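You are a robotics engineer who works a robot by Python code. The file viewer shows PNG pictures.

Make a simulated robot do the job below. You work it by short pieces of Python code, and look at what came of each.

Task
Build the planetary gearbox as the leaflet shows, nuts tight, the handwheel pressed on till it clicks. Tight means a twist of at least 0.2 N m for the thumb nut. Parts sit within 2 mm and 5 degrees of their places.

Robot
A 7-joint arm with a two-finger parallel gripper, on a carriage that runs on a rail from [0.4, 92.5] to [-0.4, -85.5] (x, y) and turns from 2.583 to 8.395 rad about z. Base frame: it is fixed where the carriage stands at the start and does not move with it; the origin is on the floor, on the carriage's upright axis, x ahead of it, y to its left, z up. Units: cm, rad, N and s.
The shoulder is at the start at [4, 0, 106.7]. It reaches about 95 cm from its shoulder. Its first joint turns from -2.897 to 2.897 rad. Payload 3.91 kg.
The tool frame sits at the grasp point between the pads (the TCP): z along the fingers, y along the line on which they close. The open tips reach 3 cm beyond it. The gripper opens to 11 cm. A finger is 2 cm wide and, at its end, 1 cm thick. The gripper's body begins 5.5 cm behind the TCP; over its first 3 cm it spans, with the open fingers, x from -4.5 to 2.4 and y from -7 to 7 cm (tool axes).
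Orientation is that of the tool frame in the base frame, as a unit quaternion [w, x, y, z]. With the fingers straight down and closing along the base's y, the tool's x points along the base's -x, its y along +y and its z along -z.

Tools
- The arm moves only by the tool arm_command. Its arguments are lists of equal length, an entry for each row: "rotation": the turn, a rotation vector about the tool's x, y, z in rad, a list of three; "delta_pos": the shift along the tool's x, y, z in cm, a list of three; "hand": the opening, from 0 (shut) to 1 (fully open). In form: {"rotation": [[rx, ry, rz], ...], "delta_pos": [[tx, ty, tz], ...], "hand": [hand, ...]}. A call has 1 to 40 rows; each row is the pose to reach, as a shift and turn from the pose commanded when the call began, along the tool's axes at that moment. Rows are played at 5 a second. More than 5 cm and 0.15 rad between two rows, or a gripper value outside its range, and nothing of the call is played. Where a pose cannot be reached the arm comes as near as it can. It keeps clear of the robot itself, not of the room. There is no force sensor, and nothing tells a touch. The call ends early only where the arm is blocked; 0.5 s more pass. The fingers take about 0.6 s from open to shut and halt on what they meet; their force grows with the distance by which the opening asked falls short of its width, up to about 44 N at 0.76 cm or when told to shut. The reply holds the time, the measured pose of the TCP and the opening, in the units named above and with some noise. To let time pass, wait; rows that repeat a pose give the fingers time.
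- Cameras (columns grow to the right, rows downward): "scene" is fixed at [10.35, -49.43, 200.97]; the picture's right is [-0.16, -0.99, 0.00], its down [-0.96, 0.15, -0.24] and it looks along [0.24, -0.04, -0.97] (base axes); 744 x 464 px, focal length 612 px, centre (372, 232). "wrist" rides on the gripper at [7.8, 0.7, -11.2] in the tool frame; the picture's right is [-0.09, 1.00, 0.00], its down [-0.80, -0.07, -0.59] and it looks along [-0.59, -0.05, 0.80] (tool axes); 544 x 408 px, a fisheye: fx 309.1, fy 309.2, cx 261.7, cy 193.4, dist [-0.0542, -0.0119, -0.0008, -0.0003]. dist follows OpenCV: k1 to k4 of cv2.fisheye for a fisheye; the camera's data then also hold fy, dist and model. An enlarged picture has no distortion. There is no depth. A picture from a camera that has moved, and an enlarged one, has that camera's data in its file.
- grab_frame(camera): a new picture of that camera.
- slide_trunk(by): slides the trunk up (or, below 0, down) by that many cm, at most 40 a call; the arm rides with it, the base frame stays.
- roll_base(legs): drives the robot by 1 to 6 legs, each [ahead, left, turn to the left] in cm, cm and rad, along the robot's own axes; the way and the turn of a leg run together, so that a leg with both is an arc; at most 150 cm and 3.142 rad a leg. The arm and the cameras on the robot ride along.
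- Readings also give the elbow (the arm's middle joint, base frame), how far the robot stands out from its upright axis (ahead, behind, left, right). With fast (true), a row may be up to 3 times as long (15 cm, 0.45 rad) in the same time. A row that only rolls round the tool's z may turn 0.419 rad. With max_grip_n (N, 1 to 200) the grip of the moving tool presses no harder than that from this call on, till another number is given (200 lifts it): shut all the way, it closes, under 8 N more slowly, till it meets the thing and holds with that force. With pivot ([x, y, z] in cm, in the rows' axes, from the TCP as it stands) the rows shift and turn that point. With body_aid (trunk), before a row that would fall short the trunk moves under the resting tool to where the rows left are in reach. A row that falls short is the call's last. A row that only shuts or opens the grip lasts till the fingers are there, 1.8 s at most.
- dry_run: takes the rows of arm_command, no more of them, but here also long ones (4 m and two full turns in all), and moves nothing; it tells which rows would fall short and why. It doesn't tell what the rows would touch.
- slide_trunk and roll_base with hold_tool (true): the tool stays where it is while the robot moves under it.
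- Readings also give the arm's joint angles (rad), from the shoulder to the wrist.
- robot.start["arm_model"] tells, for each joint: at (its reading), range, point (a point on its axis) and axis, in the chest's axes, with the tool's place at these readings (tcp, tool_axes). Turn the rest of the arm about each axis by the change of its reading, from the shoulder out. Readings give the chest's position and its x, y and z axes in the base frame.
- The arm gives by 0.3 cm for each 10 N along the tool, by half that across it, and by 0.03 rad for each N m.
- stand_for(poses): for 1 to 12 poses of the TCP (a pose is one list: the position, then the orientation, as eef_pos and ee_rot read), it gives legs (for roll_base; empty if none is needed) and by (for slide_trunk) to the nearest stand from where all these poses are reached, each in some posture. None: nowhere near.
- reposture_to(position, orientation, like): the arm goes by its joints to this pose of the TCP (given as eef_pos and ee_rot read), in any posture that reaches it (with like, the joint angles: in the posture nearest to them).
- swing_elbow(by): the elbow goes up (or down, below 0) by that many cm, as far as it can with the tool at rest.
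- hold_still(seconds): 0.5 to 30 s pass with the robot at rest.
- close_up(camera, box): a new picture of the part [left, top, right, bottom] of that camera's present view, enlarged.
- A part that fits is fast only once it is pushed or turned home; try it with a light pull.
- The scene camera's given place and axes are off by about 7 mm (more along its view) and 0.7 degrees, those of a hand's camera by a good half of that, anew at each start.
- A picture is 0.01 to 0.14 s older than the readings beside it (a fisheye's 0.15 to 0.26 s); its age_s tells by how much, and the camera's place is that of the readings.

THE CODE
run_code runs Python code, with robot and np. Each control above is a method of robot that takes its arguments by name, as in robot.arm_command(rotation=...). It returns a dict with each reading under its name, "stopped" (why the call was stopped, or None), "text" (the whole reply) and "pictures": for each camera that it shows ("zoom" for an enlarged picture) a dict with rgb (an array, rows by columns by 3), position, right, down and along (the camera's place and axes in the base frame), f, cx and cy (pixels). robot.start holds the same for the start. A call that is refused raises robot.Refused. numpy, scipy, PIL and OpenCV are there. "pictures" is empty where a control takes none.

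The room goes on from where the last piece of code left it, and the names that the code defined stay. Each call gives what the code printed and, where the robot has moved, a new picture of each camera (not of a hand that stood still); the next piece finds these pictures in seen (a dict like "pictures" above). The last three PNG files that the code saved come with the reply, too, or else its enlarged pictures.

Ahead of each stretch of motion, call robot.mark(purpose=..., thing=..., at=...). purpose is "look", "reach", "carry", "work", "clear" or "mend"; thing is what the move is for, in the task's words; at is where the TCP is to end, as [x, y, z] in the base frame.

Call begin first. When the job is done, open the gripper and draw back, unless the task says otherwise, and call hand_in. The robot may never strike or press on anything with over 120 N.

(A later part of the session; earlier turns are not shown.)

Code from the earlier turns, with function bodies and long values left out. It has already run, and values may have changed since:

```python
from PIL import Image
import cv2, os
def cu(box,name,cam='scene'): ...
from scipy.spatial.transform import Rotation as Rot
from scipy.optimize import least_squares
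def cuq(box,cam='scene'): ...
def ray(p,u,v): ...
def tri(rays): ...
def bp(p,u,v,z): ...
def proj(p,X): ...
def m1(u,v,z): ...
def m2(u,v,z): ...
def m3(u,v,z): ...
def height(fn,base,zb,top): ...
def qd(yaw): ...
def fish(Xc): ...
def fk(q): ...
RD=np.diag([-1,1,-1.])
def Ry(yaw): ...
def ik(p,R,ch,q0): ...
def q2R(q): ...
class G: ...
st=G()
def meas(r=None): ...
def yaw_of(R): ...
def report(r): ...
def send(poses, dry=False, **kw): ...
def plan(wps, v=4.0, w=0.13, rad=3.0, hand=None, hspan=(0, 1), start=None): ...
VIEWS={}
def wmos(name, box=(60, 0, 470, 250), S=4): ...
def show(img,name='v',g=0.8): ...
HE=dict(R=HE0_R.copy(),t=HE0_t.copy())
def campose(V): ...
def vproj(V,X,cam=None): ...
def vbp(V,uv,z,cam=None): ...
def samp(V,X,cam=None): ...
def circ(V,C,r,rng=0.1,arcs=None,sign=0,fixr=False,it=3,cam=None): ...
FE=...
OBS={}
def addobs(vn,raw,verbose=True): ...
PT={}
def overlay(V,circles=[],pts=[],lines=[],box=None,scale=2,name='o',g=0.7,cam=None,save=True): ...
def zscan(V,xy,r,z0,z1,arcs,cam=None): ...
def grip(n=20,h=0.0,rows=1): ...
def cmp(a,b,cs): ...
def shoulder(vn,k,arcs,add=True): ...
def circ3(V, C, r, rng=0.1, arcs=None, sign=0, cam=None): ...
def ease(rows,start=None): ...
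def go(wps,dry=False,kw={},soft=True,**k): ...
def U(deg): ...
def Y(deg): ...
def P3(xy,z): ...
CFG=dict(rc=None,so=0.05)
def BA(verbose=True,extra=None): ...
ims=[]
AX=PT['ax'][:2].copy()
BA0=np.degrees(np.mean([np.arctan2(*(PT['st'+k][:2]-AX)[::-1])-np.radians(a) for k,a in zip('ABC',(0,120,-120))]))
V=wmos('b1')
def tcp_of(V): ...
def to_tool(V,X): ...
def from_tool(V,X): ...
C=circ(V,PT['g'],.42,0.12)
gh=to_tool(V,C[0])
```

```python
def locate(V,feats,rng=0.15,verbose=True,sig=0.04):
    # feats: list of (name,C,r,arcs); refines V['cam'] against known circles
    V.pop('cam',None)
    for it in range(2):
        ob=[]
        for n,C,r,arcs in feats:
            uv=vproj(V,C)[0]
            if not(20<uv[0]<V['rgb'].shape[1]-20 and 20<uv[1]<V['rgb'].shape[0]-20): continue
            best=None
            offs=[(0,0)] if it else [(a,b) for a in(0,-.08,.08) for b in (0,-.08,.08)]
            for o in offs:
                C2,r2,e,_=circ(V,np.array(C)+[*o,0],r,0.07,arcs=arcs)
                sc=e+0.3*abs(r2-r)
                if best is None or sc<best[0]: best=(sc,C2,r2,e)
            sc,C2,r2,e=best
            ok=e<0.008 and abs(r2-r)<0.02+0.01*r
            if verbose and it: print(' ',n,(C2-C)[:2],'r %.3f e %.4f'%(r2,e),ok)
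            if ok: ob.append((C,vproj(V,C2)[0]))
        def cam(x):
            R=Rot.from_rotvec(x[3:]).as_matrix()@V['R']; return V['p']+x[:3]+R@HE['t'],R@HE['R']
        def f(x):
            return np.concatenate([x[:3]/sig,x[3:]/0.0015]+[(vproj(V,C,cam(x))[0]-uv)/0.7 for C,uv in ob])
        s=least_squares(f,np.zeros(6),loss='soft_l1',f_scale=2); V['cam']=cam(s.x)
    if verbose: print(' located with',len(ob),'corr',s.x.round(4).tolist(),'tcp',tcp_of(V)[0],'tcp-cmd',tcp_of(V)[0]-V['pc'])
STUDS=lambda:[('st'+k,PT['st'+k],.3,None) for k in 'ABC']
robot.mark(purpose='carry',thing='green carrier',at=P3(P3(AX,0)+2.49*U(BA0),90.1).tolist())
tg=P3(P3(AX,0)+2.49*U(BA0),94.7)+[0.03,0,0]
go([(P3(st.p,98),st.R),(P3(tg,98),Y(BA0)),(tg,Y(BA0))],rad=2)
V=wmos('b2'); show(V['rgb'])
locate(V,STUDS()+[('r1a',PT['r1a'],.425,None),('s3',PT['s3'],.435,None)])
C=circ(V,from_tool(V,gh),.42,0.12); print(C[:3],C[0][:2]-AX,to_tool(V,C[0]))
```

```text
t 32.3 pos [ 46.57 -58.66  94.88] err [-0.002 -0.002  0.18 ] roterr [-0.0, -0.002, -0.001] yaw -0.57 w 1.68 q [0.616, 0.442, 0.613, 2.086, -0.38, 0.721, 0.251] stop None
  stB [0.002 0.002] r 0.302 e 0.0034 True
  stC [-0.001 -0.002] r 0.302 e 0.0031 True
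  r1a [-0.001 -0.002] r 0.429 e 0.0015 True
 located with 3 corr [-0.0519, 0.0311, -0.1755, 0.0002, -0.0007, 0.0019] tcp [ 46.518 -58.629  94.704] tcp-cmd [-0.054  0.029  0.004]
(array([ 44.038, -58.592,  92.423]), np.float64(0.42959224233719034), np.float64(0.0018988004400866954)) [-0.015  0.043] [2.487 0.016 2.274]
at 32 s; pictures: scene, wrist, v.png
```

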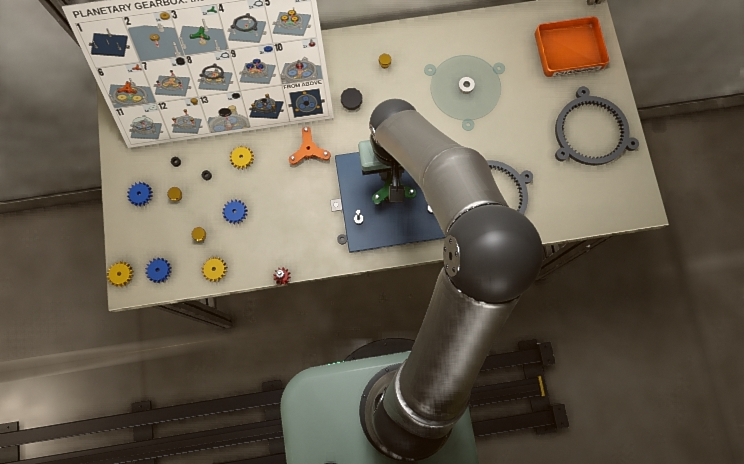

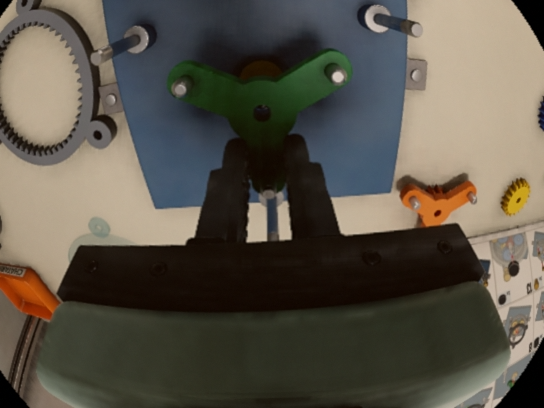

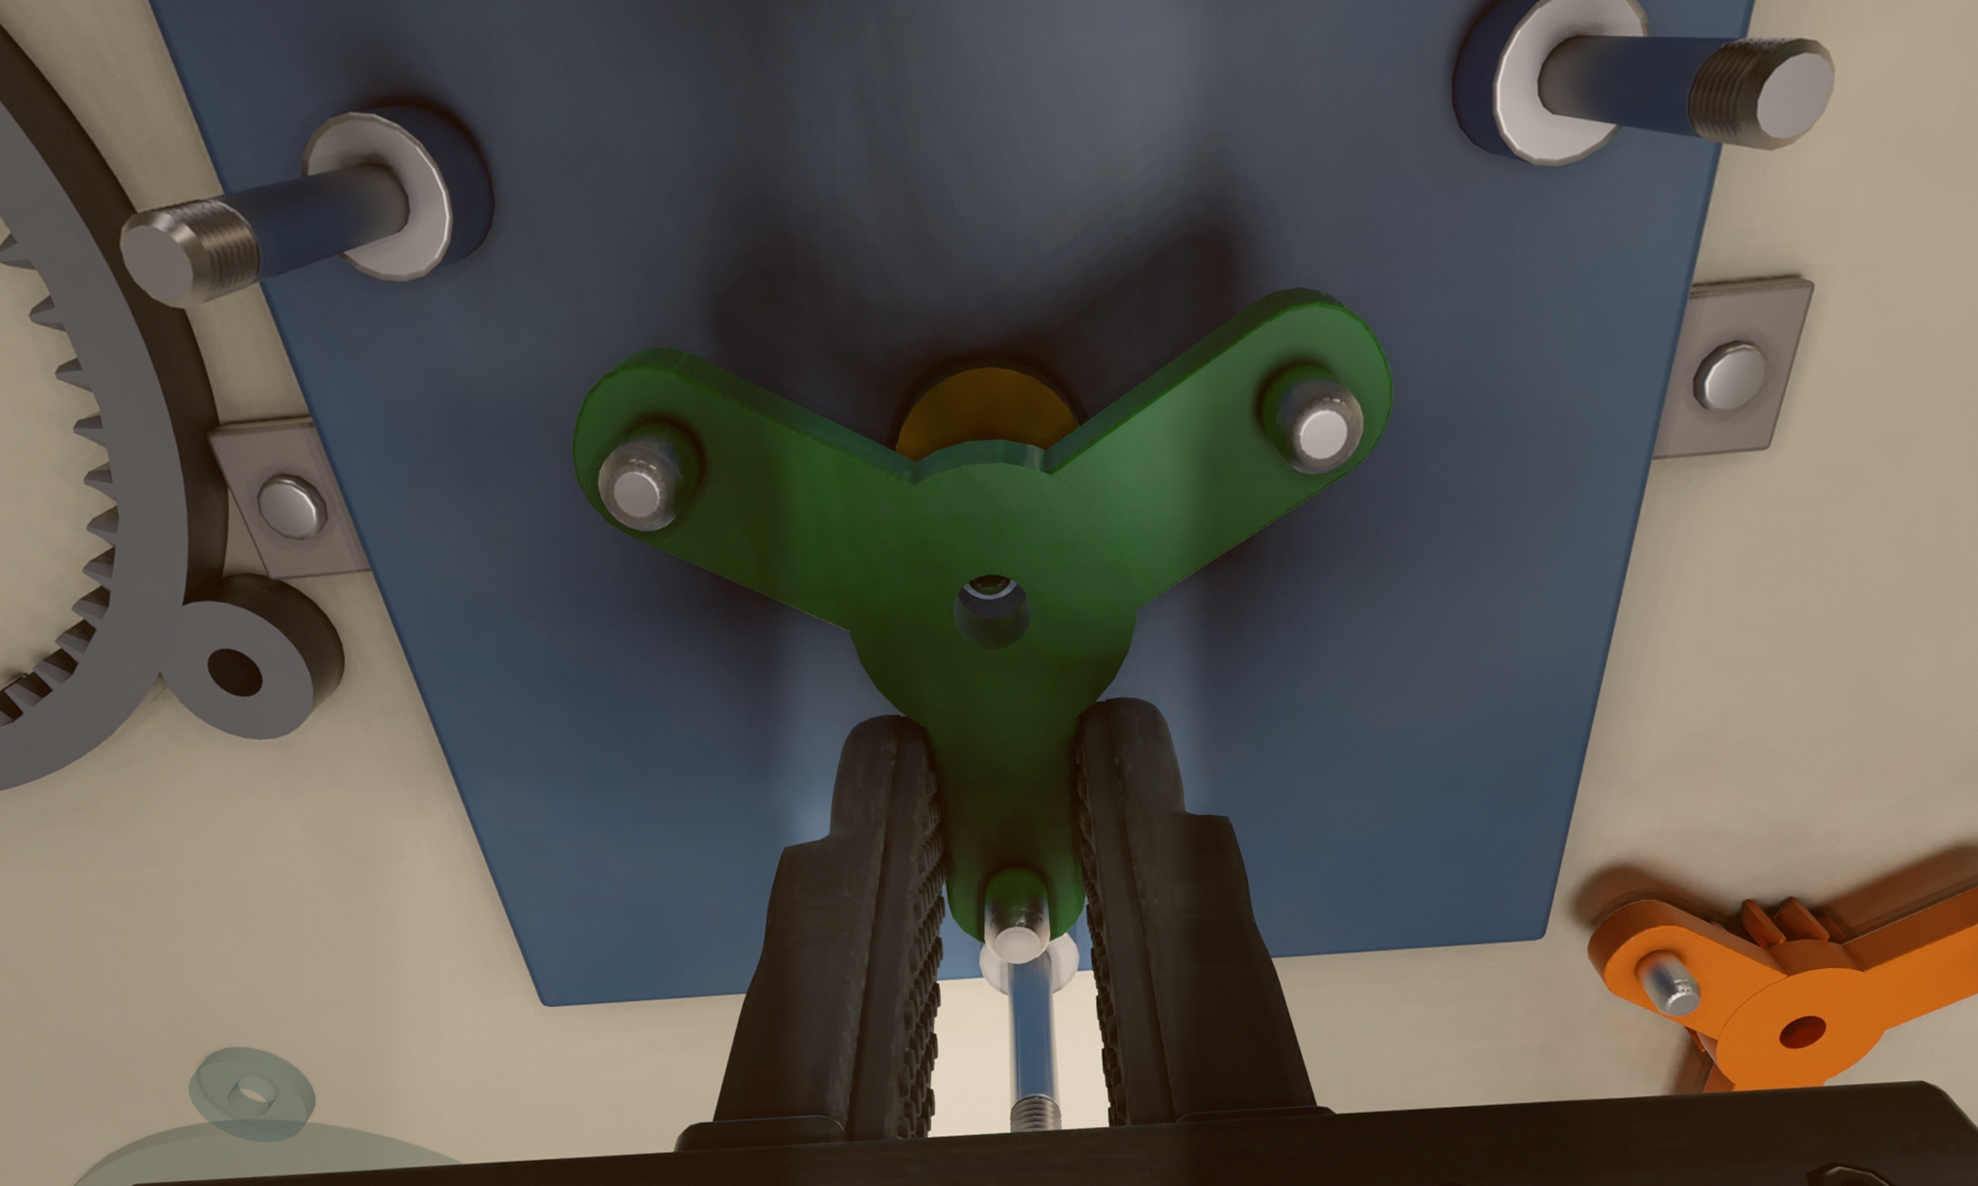

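```python
tg=st.p+[0.01,-0.02,0]
go([(P3(tg,94.4),st.R),(P3(tg,90.13),st.R)],v=0.8,rad=0.2)
V=wmos('b3'); show(V['rgb'])
locate(V,STUDS()+[('r1a',PT['r1a'],.425,None),('ax',PT['ax'],.275,None)])
C=circ(V,from_tool(V,gh),1.6,0.1,arcs=[(-85,-40),(40,85),(160,200)]); print(C[:3],C[0][:2]-AX,to_tool(V,C[0]))
```

```text
t 34.2 pos [ 46.68 -58.6   90.1 ] err [ 0.098  0.078 -0.03 ] roterr [-0.0, -0.002, -0.001] yaw -0.57 w 1.68 q [0.548, 0.531, 0.536, 2.105, -0.461, 0.62, 0.318] stop None
  r1a [-0.006  0.008] r 0.432 e 0.0015 True
  ax [0.004 0.   ] r 0.285 e 0.0067 True
 located with 2 corr [-0.1104, -0.0785, 0.0337, -0.003, -0.0006, 0.0009] tcp [ 46.57  -58.678  90.134] tcp-cmd [-0.013 -0.001  0.004]
(array([ 44.087, -58.647,  87.853]), np.float64(1.6015000195416766), np.float64(0.002077445310436535)) [ 0.035 -0.012] [2.488 0.016 2.274]
at 34 s; pictures: scene, wrist, v.png
```

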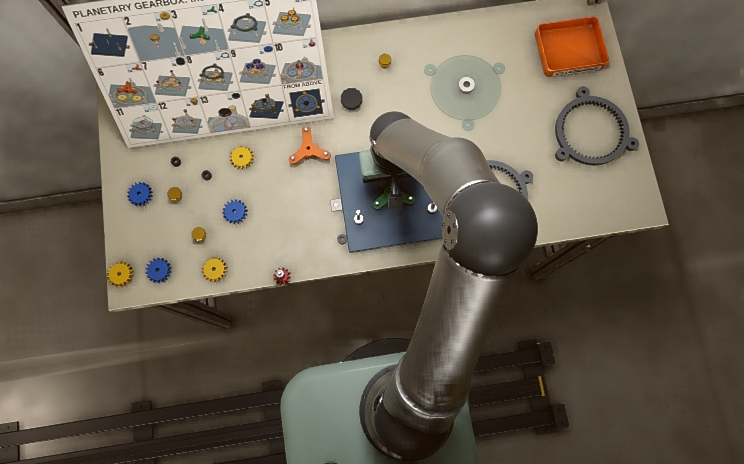

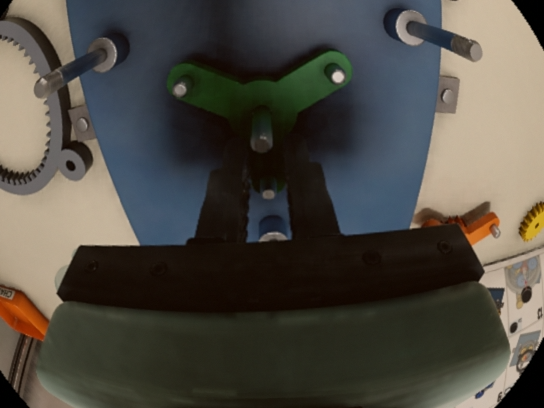

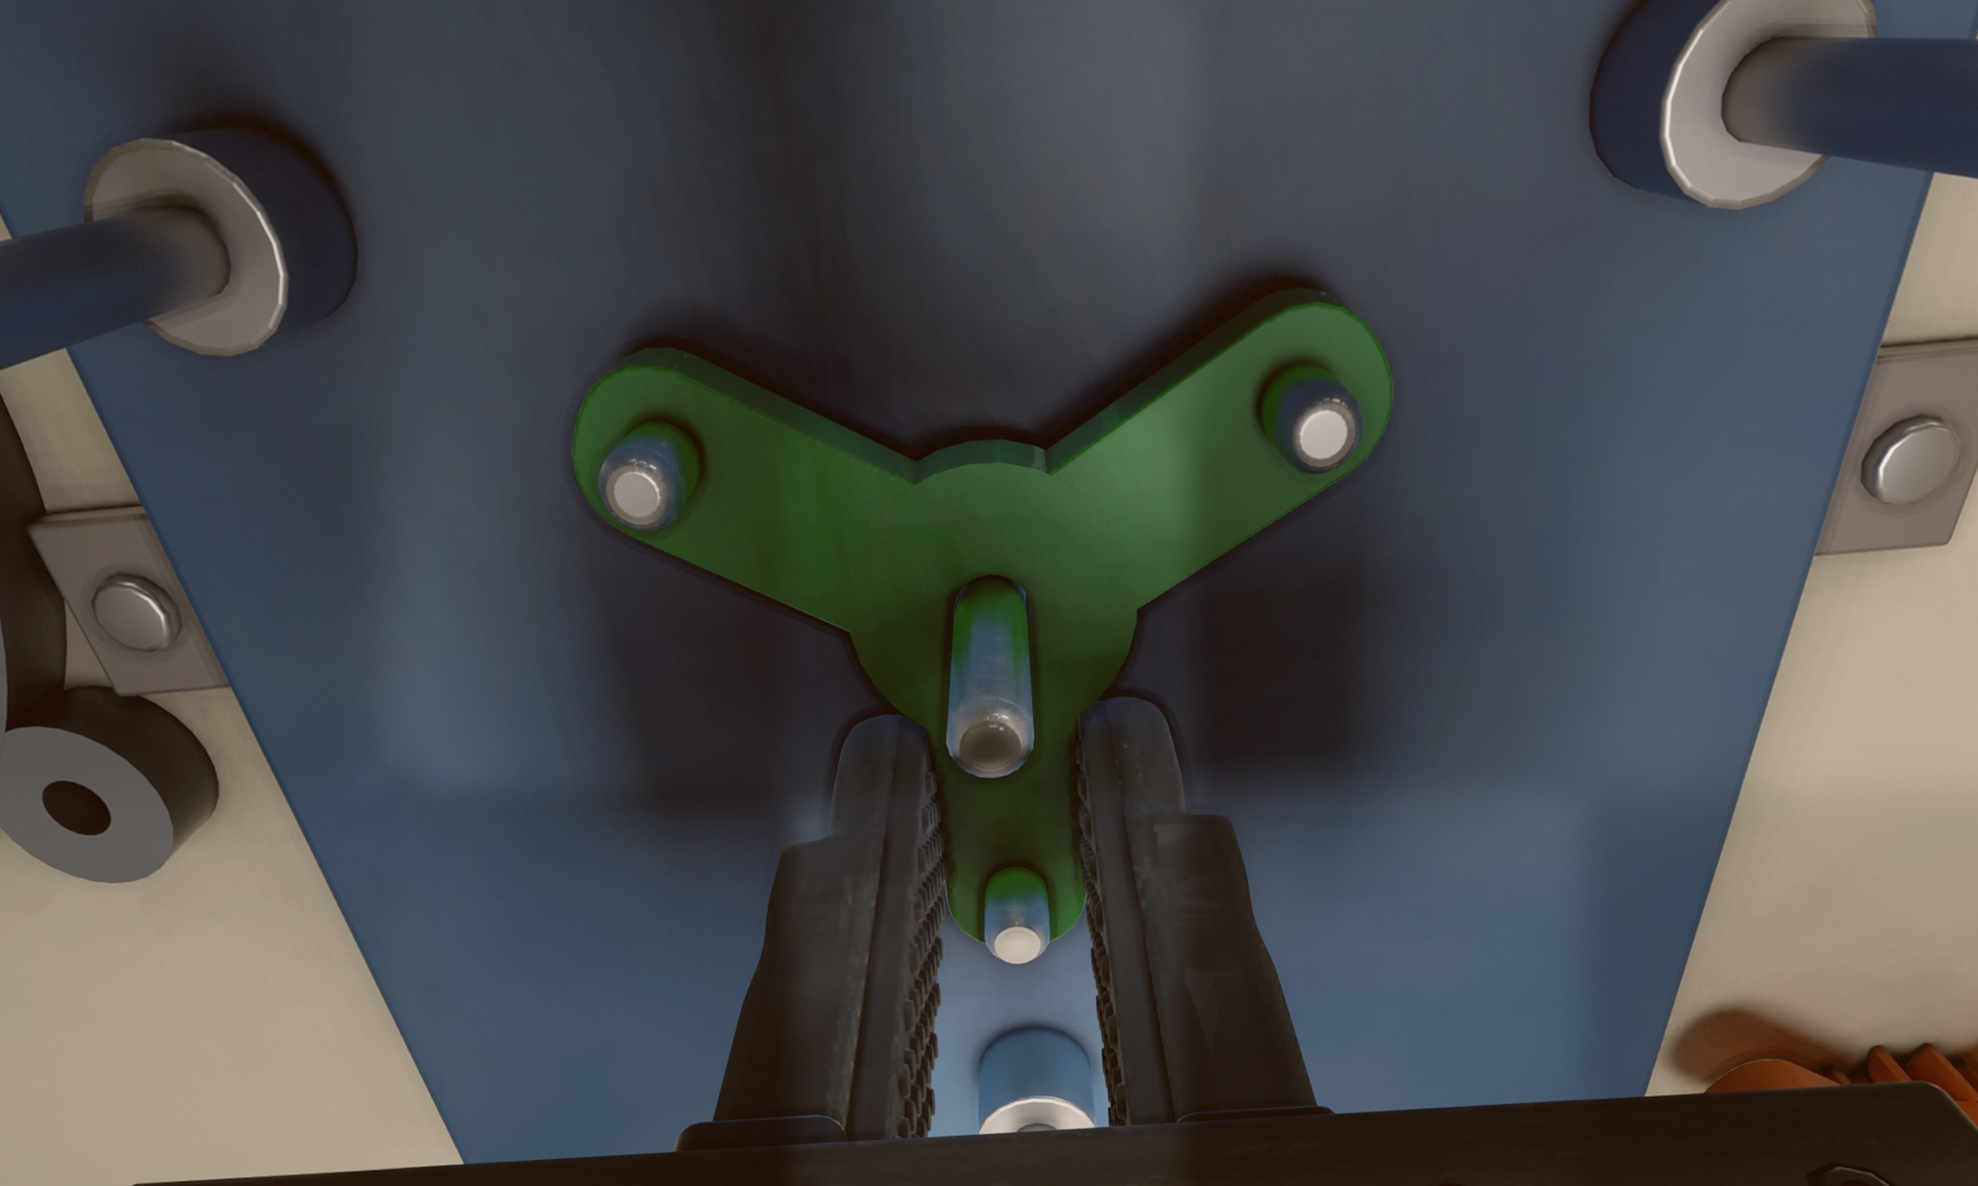

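```python
for k,V in VIEWS.items():
    if 'pc' in V and 'pm' not in V:
        V['pm'],V['Rm']=V['p'],V['R']; V['p'],V['R']=V['pc'].copy(),V['Rc'].copy()
_wmos=wmos
def wmos(name,x0=-0.96,x1=0.96,y0=-0.76,y1=0.2,S=4):
    F=309.1*S
    W,H=int((x1-x0)*F),int((y1-y0)*F); cx,cy=-x0*F,-y0*F
    acc=np.zeros((H,W,3));ws=np.zeros((H,W)); step=0.32
    w0=np.minimum.outer(np.minimum(np.arange(544),543-np.arange(544)),np.minimum(np.arange(544),543-np.arange(544))).astype(np.float32)**2
    for xx in np.arange(x0,x1-0.01,step):
        for yy in np.arange(y0,y1-0.01,step):
            g=np.array([[xx+i*step,yy+j*step,1] for i in(-.06,.5,1.06) for j in(-.06,.5,1.06)])
            uv=fish(g); bx=[max(0,uv[:,0].min()),max(0,uv[:,1].min()),min(544,uv[:,0].max()),min(408,uv[:,1].max())]
            p=cuq(bx,'wrist'); k=F/p['f']
            M=np.array([[k,0,cx-0.5+k*(0.5-p['cx'])],[0,k,cy-0.5+k*(0.5-p['cy'])]])
            wt=cv2.warpAffine(w0,M,(W,H)); acc+=cv2.warpAffine(p['rgb'],M,(W,H),flags=cv2.INTER_CUBIC)*wt[...,None]; ws+=wt
    img=(acc/np.maximum(ws,1e-6)[...,None]).clip(0,255).astype(np.uint8)
    pm,Rm=meas()
    V=dict(rgb=img,f=F,cx=cx,cy=cy,pm=pm,Rm=Rm,p=st.p.copy(),R=st.R.copy(),pc=st.p.copy(),Rc=st.R.copy(),w=st.last['grip_width'])
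    VIEWS[name]=V; return V
def show(img,name='v',g=0.8,s=0.67):
    im=(255*(img/255.)**g).astype(np.uint8)
    Image.fromarray(cv2.resize(im,None,fx=s,fy=s,interpolation=cv2.INTER_AREA)).save(name+'.png')
FE.update(r1a=(1.24,.425),stA=(7.9,.3),stB=(7.9,.3),stC=(7.9,.3),ax=(6.1,.275),b1=(1.03,.42))
addobs('b2',dict(stB=(1792,95),stC=(156,261),r1a=(235,672),boltB=(1732,376),boltC=(290,507)))
addobs('b3',dict(r1a=(76,807),boltB=(1914,459),boltC=(131,613),ax=(990,747)))
OBS['b3']['ax']=(OBS['b3']['ax'][0],1.5)
for v in OBS:
    for k in('boltB','boltC'):
        if k in OBS[v]: OBS[v][k]=(OBS[v][k][0],2.0)
VIEWS['a6']['sig']=0.03; VIEWS['a1']['sig']=0.05
s=BA(True)
def phase(V,C,r,N,arcs=None,ch=None):
    th=np.radians(np.arange(0,360,0.25)) if arcs is None else np.radians(np.concatenate([np.arange(a,b,0.25) for a,b in arcs]))
    rr=np.atleast_1d(r)
    X=np.stack([C[0]+np.outer(np.cos(th),rr),C[1]+np.outer(np.sin(th),rr),np.full((len(th),len(rr)),C[2])],-1)
    I=samp(V,X).mean(1); I=I.mean(1) if ch is None else I@np.array(ch)
    z=((I-I.mean())*np.exp(1j*N*th)).mean()
    return np.degrees(np.angle(z))/N,abs(z)
def topview(V,C,R,n=900,g=0.8,cam=None):
    # plane z=C[2], x up, y left
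    t=(np.arange(n)+.5)/n*2*R-R
    X=np.stack([C[0]-t[:,None]+0*t[None],C[1]-t[None]+0*t[:,None],np.full((n,n),C[2])],-1)
    return (255*(samp(V,X,cam)/255.)**g).astype(np.uint8)
def tvdraw(im,C,R,pts,col=(255,0,255),line=False):
    n=im.shape[0]; q=(np.stack([(C[1]-pts[:,1]+R),(C[0]-pts[:,0]+R)],1)*n/2/R-0.5)*16
    if line: cv2.polylines(im,[q.astype(np.int32)],False,col,1,cv2.LINE_AA,4)
    else:
        for p in q: cv2.circle(im,tuple(p.astype(int).tolist()),24,col,-1,cv2.LINE_AA,4)
RG={}; ims=[]
for n in '12':
    L=np.array([PT['r'+n+k] for k in 'abc']); c=L.mean(0); z=((L[:,0]-c[0]+1j*(L[:,1]-c[1]))**3).mean(); la=np.degrees(np.angle(z))/3
    RG[n]=(c,la); print(n,c,la,circ(VIEWS['S0'],c,7.25,0.15)[:3])
    im=topview(VIEWS['S0'],c,10,1000)
    tvdraw(im,c,10,np.array([c+6.15*U(la+7.5*i) for i in range(48)])); ims.append(im)
Image.fromarray(np.hstack(ims)).save('o.png')
```

```text
b2 stB [3.022 0.848] r 0.302 e 0.0033
b2 stC [0.96  2.275] r 0.302 e 0.0032
b2 r1a [-0.318  0.505] r 0.429 e 0.0016
b3 r1a [0.214 1.001] r 0.432 e 0.0015
b3 ax [-0.004  3.14 ] r 0.285 e 0.0068
S0 rms 0.43 [('boltB', [0.6, 1.6]), ('boltC', [1.1, 2.0])]
a0 rms 0.62 [('gp1', [0.5, 2.2]), ('boltB', [-0.9, -2.0])]
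a1 rms 0.52 [('gp1', [-0.0, 1.7]), ('boltB', [-0.2, -1.6])]
a2 rms 0.51 []
a3 rms 0.02 []
a5 rms 0.67 [('boltC', [0.9, -1.4]), ('gp2', [0.3, -1.7])]
a4 rms 0.18 []
a5d rms 0.08 []
a6 rms 1.10 [('boltC', [0.4, 2.9])]
b0 rms 0.52 []
b2 rms 0.57 [('boltC', [-1.6, -0.6])]
b3 rms 0.72 []
['gp0', 'gp1', 'gp2'] [3.752 3.747 3.751]
['op0', 'op1', 'op2'] [3.75  3.75  3.751]
['stA', 'stB', 'stC'] [8.286 8.288 8.286]
cost 64.54152178365449 HE [-0.0784, -0.2638, 0.2231, 0.0046, 0.0045, -0.0035] [0.0377, 0.0303, 0.0555, 0.0016, 0.0016, 0.0012]
SC [-0.351  0.404  0.548 -0.     0.006 -0.003] [0.236 0.26  0.166 0.002 0.002 0.001]
finger [ 0.955 -0.949  3.     0.106] [0.014 0.015 0.01  0.019]
a0 [-0.1143, 0.0073, -0.0302, 0.0008, 0.0028, -0.0006]
a1 [0.0262, 0.5308, -0.0978, 0.0002, -0.0001, 0.0001]
a2 [-0.0183, 0.1037, 0.0832, -0.001, 0.0, -0.0012]
a3 [0.0006, -0.0098, -0.0343, 0.0001, -0.0, -0.0002]
a5 [-0.0445, -0.0425, 0.3011, 0.0006, 0.0023, 0.0012]
a4 [-0.0183, 0.0051, -0.0093, 0.0001, 0.0, -0.0002]
a5d [-0.0016, -0.0164, -0.1273, 0.0, 0.0002, -0.0001]
a6 [0.0171, -0.012, 0.0886, -0.0015, -0.0001, -0.0011]
b0 [0.0043, -0.0355, 0.0778, 0.0008, 0.0002, 0.0005]
b2 [-0.0101, 0.0166, -0.0367, 0.0002, -0.0009, 0.0009]
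b3 [0.0007, 0.0006, 0.0213, -0.0002, -0.0005, 0.0008]
ax [ 44.053 -58.655  91.157] [0.037 0.018 0.064]
b1 [ 45.873 -27.773  86.118] [0.037 0.039 0.076]
b2 [ 36.625 -12.021  86.118] [0.05  0.059 0.076]
b3 [52.477 -9.613 86.118] [0.055 0.064 0.076]
boltB [ 44.08  -47.516  85.648] [0.036 0.026 0.07 ]
boltC [ 43.951 -69.902  85.648] [0.047 0.043 0.07 ]
cov [ 64.737 -77.68   87.03 ] [0.958 0.504 2.   ]
g [ 48.187 -38.206  85.875] [0.034 0.026 0.069]
gp0 [ 44.441 -38.054  86.894] [0.033 0.026 0.065]
gp1 [ 50.181 -35.023  86.893] [0.034 0.026 0.065]
gp2 [ 49.942 -41.515  86.896] [0.034 0.025 0.065]
o [ 56.072 -43.881  87.229] [0.049 0.027 0.079]
op0 [ 59.778 -43.951  88.257] [0.046 0.036 0.076]
op1 [ 54.225 -40.58   88.252] [0.049 0.026 0.075]
op2 [ 54.083 -47.075  88.259] [0.046 0.026 0.072]
r1a [ 46.375 -71.622  86.266] [0.05  0.042 0.079]
r1b [ 43.656 -85.74   86.266] [0.062 0.069 0.079]
r1c [ 32.795 -76.309  86.266] [0.049 0.051 0.079]
r2a [  59.592 -101.189   86.266] [0.095 0.109 0.079]
r2b [  47.086 -108.28    86.266] [0.088 0.125 0.079]
r2c [ 47.192 -93.88   86.266] [0.073 0.088 0.079]
red [ 31.693 -35.308  89.509] [0.036 0.053 0.209]
s1 [ 58.123 -17.202  85.943] [0.056 0.057 0.071]
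s2 [ 54.275 -22.996  85.943] [0.05  0.047 0.071]
s3 [ 37.01  -47.702  85.943] [0.031 0.022 0.071]
stA [ 52.338 -58.709  92.99 ] [0.043 0.02  0.061]
stB [ 39.95  -51.456  92.991] [0.032 0.018 0.06 ]
stC [ 39.864 -65.807  92.99 ] [0.039 0.025 0.061]
w [ 39.851 -41.008  85.657] [0.039 0.022 0.088]
y1 [ 56.89  -30.337  86.118] [0.046 0.039 0.076]
y2 [ 35.093 -22.634  86.118] [0.039 0.046 0.076]
y3 [37.044 -4.755 86.118] [0.056 0.069 0.076]
1 [ 40.942 -77.89   86.266] 49.06037128660011 (array([ 40.942, -77.893,  86.266]), np.float64(7.300258318440076), np.float64(0.004340111220744599))
2 [  51.29  -101.116   86.266] -0.46191604999249897 (array([  51.287, -101.118,   86.266]), np.float64(7.307603182566494), np.float64(0.006179909175084854))
at 34 s; pictures: o.png
```

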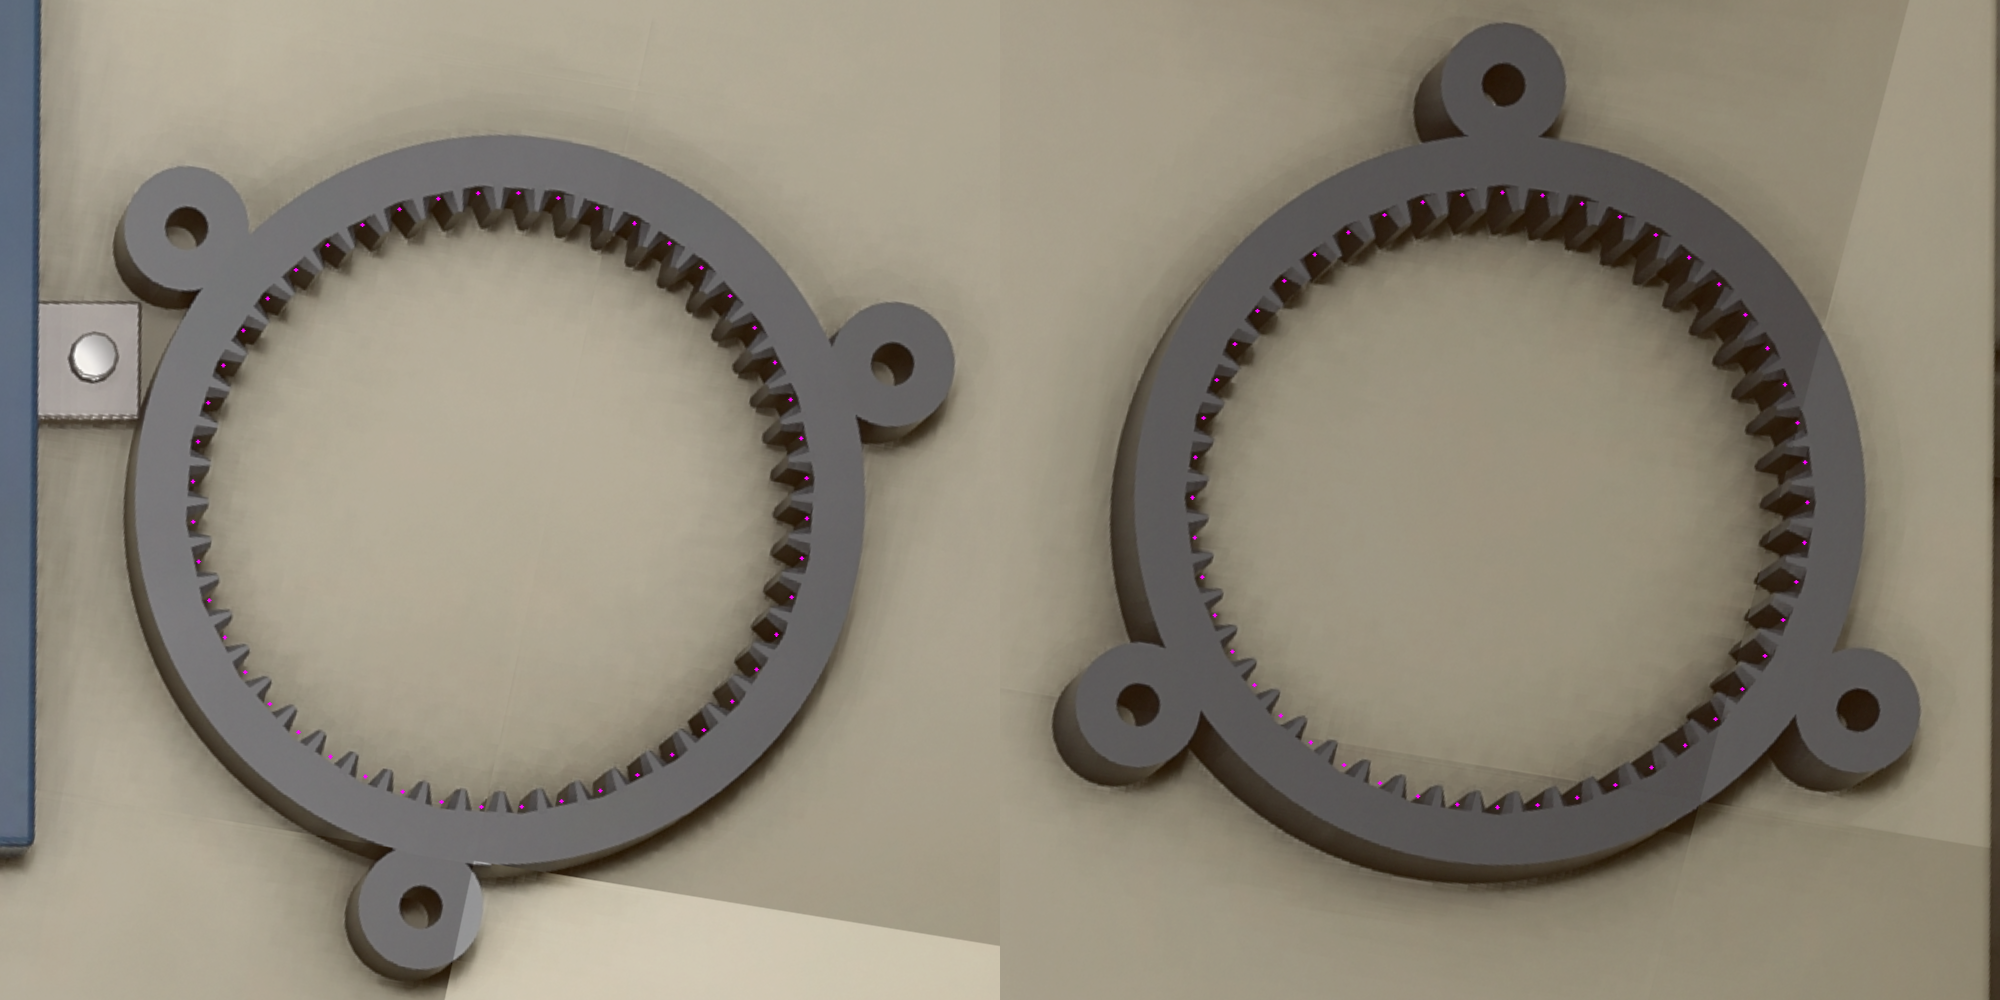

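```python
VIEWS['a1']['pc']=np.array([38.01,-41.43,104.0])
def mixprior(V):
    V['p']=0.5*(V['pc']+V['pm']); V['R']=Rot.from_rotvec(0.5*Rot.from_matrix(V['Rm']@V['Rc'].T).as_rotvec()).as_matrix()@V['Rc']
for k,V in VIEWS.items():
    if 'pc' in V:
        mixprior(V)
        if V.get('sig',0)<0.3: V['sig']=0.05
_w2=wmos
def wmos(name,**k):
    V=_w2(name,**k); mixprior(V); V['sig']=0.05; return V
s=BA(False)
AX=PT['ax'][:2].copy(); BA0=np.degrees(np.mean([np.arctan2(*(PT['st'+k][:2]-AX)[::-1])-np.radians(a) for k,a in zip('ABC',(0,120,-120))])); print(AX,BA0,PT['stA'],PT['g'],PT['r1a'])
for n in '12':
    L=np.array([PT['r'+n+k] for k in 'abc']); c=L.mean(0); z=((L[:,0]-c[0]+1j*(L[:,1]-c[1]))**3).mean(); RG[n]=(c,np.degrees(np.angle(z))/3)
print(RG)
robot.mark(purpose='clear',thing='green carrier',at=P3(st.p,97).tolist())
send([(st.p.copy(),st.R.copy(),3.0/11)])
c,la=RG['1']; pa=la+120-33.75; tg=P3(c+6.51*U(pa),90.3)
robot.mark(purpose='reach',thing='first ring gear',at=P3(tg,88.2).tolist())
go([(P3(st.p,98),st.R),(P3(tg,98),Y(pa-90)),(tg,Y(pa-90))],rad=2)
V=wmos('c0'); show(V['rgb'])
```

```text
cost 40.653685903317125 HE [-0.0987, -0.2542, 0.2784, 0.0048, 0.0037, -0.0025] [0.0399, 0.0311, 0.0584, 0.0016, 0.0017, 0.0014]
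SC [-0.39   0.402  0.516  0.     0.005 -0.004] [0.242 0.264 0.181 0.002 0.002 0.001]
finger [ 0.949 -0.947  3.     0.09 ] [0.014 0.015 0.01  0.019]
[ 44.076 -58.641] -0.4148657708476223 [ 52.363 -58.705  92.947] [ 48.239 -38.186  85.836] [ 46.383 -71.6    86.255]
{'1': (array([ 40.94 , -77.863,  86.255]), np.float64(48.99361595155337)), '2': (array([  51.262, -101.094,   86.255]), np.float64(-0.52972269811769))}
t 34.8 pos [ 46.56 -58.65  90.09] err [-0.022  0.028 -0.04 ] roterr [0.0, 0.002, -0.001] yaw -0.57 w 3.0 q [0.546, 0.534, 0.534, 2.103, -0.461, 0.621, 0.318] stop None
t 37.8 pos [ 36.31 -73.43  90.25] err [-0.007 -0.151 -0.05 ] roterr [-0.0003, -0.0045, -0.0011] yaw 45.18 w 3.0 q [1.105, 0.452, 0.66, 2.279, -0.527, 0.555, -0.827] stop None
at 38 s; pictures: scene, wrist, v.png
```

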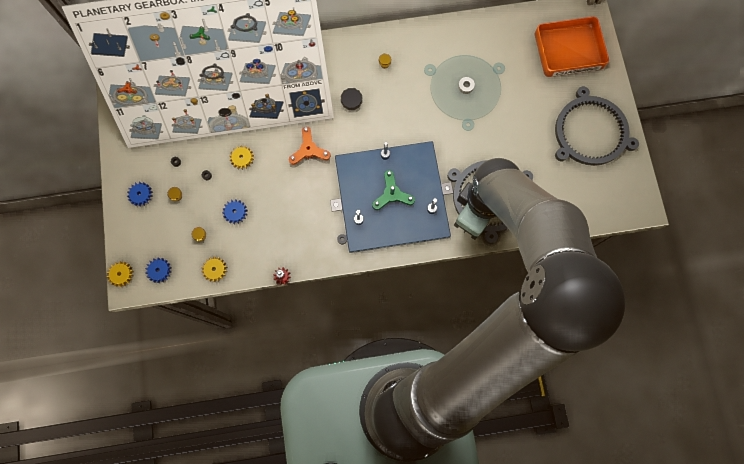

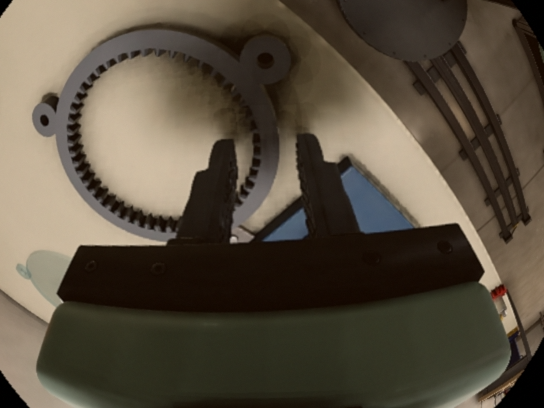

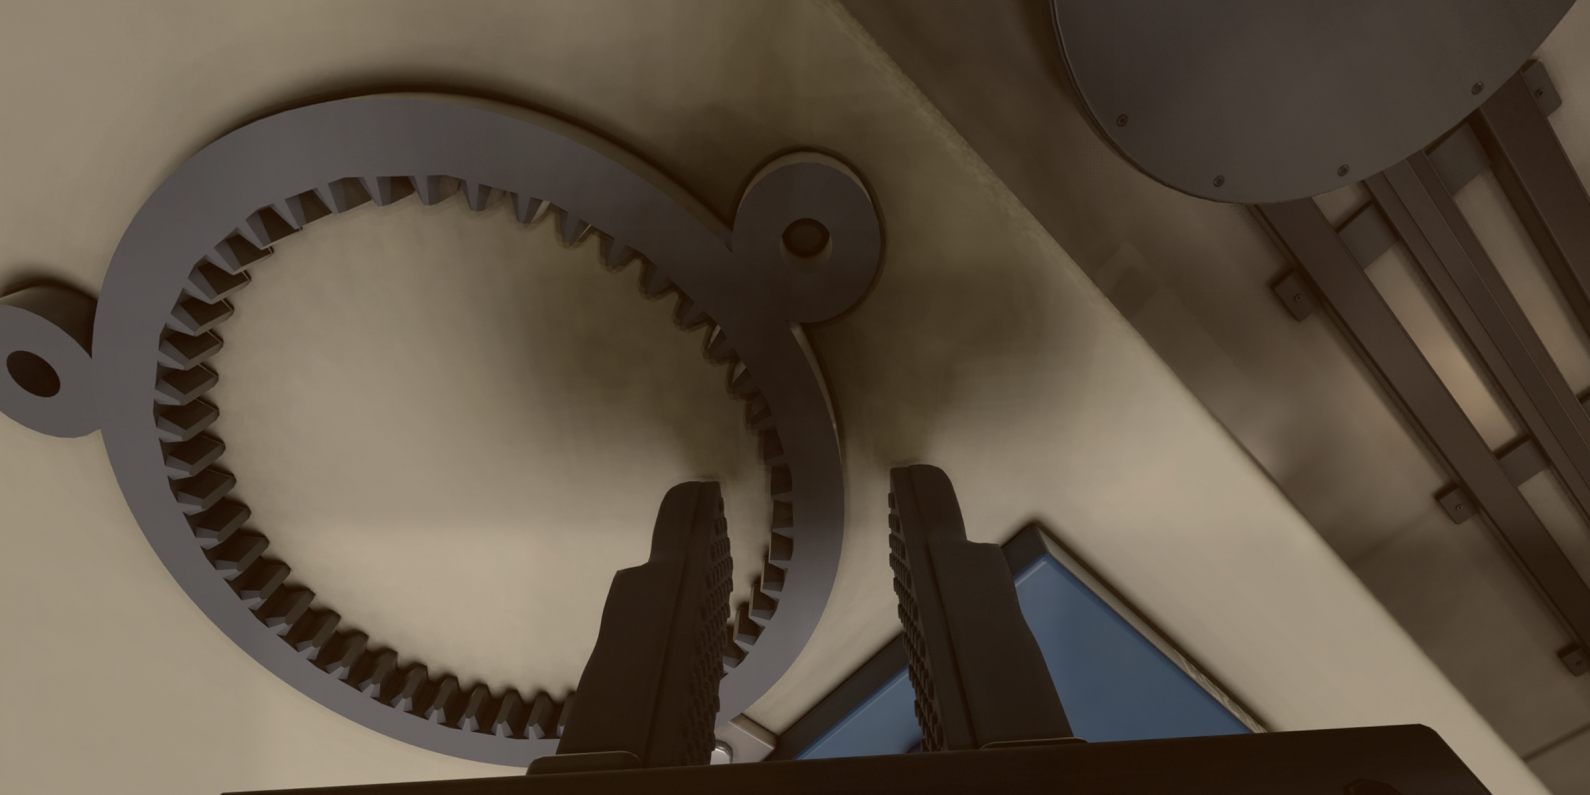

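```python
def sview(name,C,half=62):
    V0=VIEWS['S0']; uv=vproj(V0,C)[0]/6
    p=cuq([uv[0]-half,uv[1]-half*464/744,uv[0]+half,uv[1]+half*464/744])
    V=dict(rgb=p['rgb'],f=p['f'],cx=p['cx'],cy=p['cy'],cam=V0['cam'],scene=True); VIEWS[name]=V; return V
S=sview('S1',P3(AX,88))
gp=[circ(S,P3(AX,88.85)+3.75*U(a),.23,0.08)[0] for a in (0,120,240)]
print([np.degrees(np.arctan2(*(g[:2]-AX)[::-1])) for g in gp],[np.linalg.norm(g[:2]-AX) for g in gp])
V=VIEWS['c0']
locate(V,[('r1b',PT['r1b'],.428,None),('r1c',PT['r1c'],.428,None),('rim',RG['1'][0],7.3,[(100,155),(185,270),(305,360)])])
d=P3(tg,0)-P3(tcp_of(V)[0],0); print(d,np.degrees(yaw_of(tcp_of(V)[1])),pa-90)
go([(P3(st.p+d,88.17),st.R)],v=1.5)
grip(44)
V=wmos('c1'); show(V['rgb'])
```

```text
[np.float64(-0.8902206421704517), np.float64(119.49655177276021), np.float64(-120.27739239642054)] [np.float64(3.7636964765341525), np.float64(3.7349376779552252), np.float64(3.7275518932759093)]
  r1b [-0.01  -0.003] r 0.432 e 0.0016 True
  r1c [ 0.014 -0.022] r 0.436 e 0.0017 True
  rim [-0.003 -0.025] r 7.279 e 0.0050 True
 located with 3 corr [-0.048, 0.108, 0.0713, -0.0004, -0.0002, -0.0012] tcp [ 36.266 -73.247  90.346] tcp-cmd [-0.052  0.033  0.046]
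[ 0.052 -0.033  0.   ] 45.14375069393524 45.24361595155338
t 38.8 pos [ 36.47 -73.35  88.09] err [ 0.101 -0.038 -0.08 ] roterr [-0.0003, -0.0045, -0.0011] yaw 45.18 w 3.0 q [1.051, 0.499, 0.599, 2.283, -0.585, 0.506, -0.775] stop None
t 39.4 pos [ 36.46 -73.35  88.09] err [ 0.091 -0.038 -0.08 ] roterr [-0.0022, -0.0052, -0.0011] yaw 45.18 w 1.46 q [1.051, 0.499, 0.599, 2.283, -0.586, 0.504, -0.773] stop None
at 39 s; pictures: scene, wrist, v.png
```

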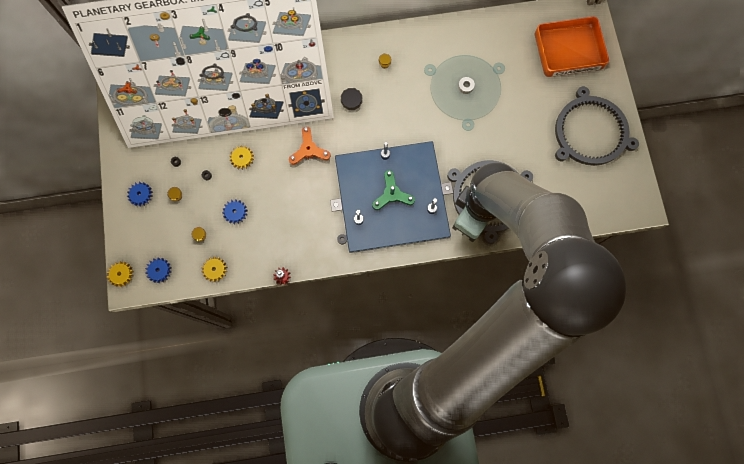

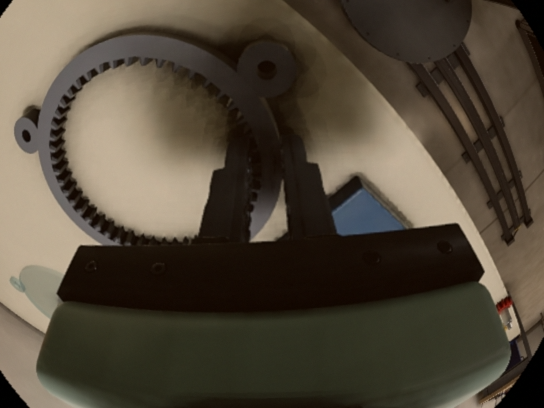

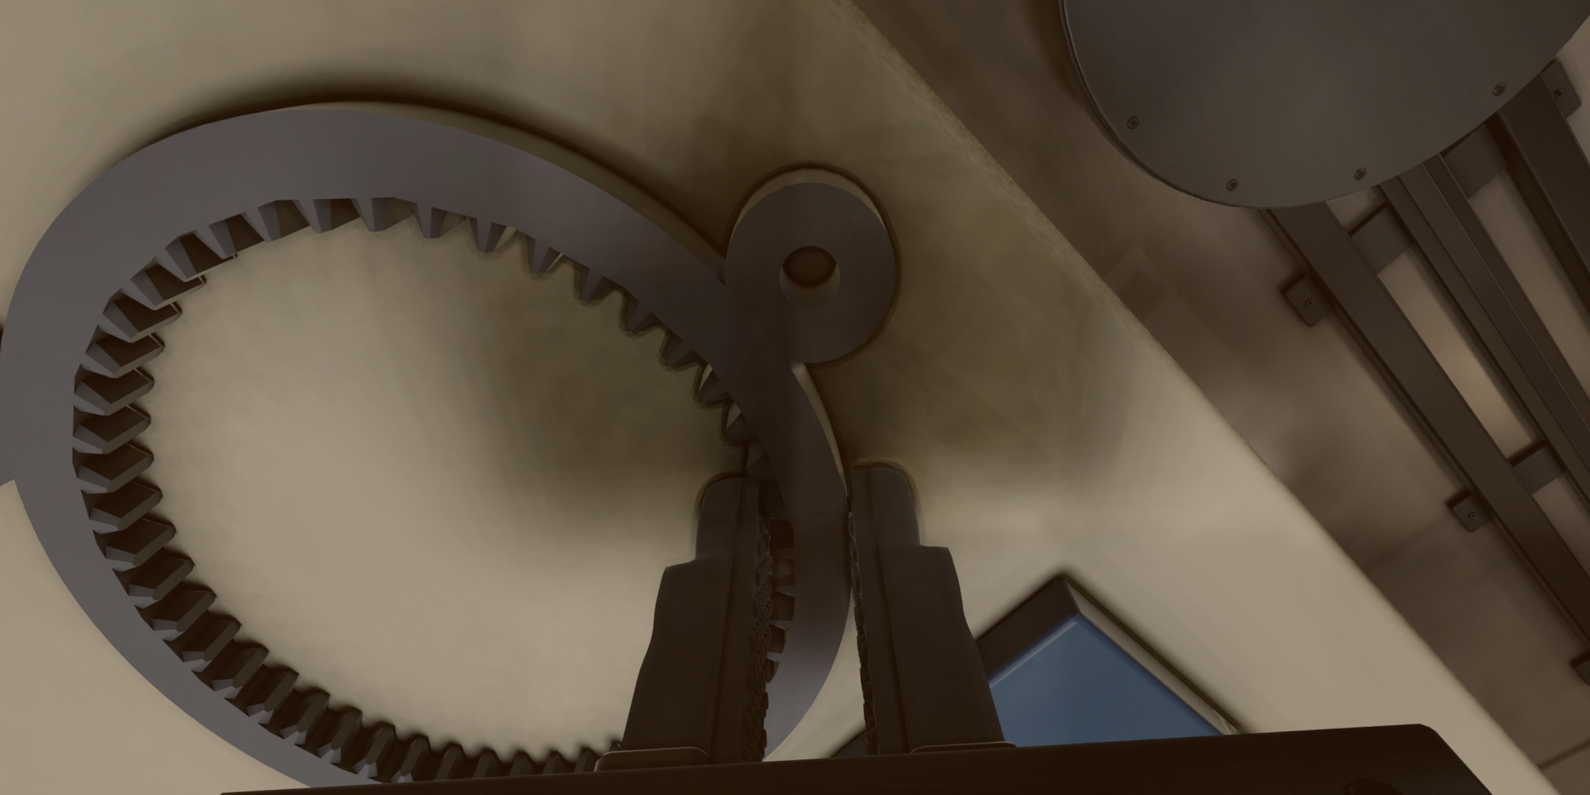

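```python
V=wmos('c1',x0=-1.28,x1=0.64)
rz=PT['r1a'][2]
def lugs(V,guess):
    out=[]
    for g in guess:
        C,r,e,_=circ(V,g,.43,0.15); C2,r2,e2,_=circ(V,C,1.3,0.08); print('  lug',C,r,e,'|',C2-C,r2,e2); out.append(C)
    return out
Lc,Lb=lugs(V,[PT['r1c'],PT['r1b']])
rim=circ(V,RG['1'][0],7.3,0.15,arcs=[(145,155),(185,270),(305,330)]); print(rim[:3])
Lh=[to_tool(V,Lc),to_tool(V,Lb)]; print(Lh,np.linalg.norm(Lc-Lb),8.287*3**.5)
# tool pose that puts lug c on stud B and lug b on stud C
def fitpose(Xt,Xw,z):
    Xt=np.array(Xt)@RD.T; a=Xt[:,0]+1j*Xt[:,1]; b=np.array(Xw)[:,0]+1j*np.array(Xw)[:,1]
    ang=np.angle(((b-b.mean())*np.conj(a-a.mean())).sum()); t=b.mean()-a.mean()*np.exp(1j*ang)
    return np.array([t.real,t.imag,z]),np.degrees(ang)
tg,ty=fitpose(Lh,[PT['stB'],PT['stC']],97.0); print(tg,ty)
robot.mark(purpose='carry',thing='first ring gear',at=P3(tg,91.1).tolist())
go([(P3(st.p,99.5),st.R),(P3(tg,99.5),Y(ty)),(tg,Y(ty))],rad=1.5,v=3.5)
V=wmos('c2',x0=-1.28,x1=0.64); show(V['rgb'])
```

```text
lug [ 32.89  -76.352  86.255] 0.436995473474238 0.0019712590111540806 | [ 0.    -0.001  0.   ] 1.2410621432651474 0.003233866073022451
  lug [ 43.756 -85.762  86.255] 0.43314043677072955 0.0016323222324510745 | [-0.004  0.001  0.   ] 1.2472882485949468 0.003260701163355198
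(array([ 41.04 , -77.914,  86.255]), np.float64(7.2988341747665535), np.float64(0.0027252661845460213))
[array([4.629, 0.377, 1.869]), array([  3.652, -13.963,   1.908])] 14.373336558077343 14.353505042323286
[ 44.568 -52.15   97.   ] -4.30490855179864
t 42.7 pos [ 44.67 -52.17  96.9 ] err [ 0.102 -0.02  -0.1  ] roterr [0.0041, 0.0018, 0.0011] yaw -4.24 w 1.46 q [0.571, 0.368, 0.723, 2.135, -0.347, 0.757, 0.45] stop None
at 43 s; pictures: scene, wrist, v.png
```

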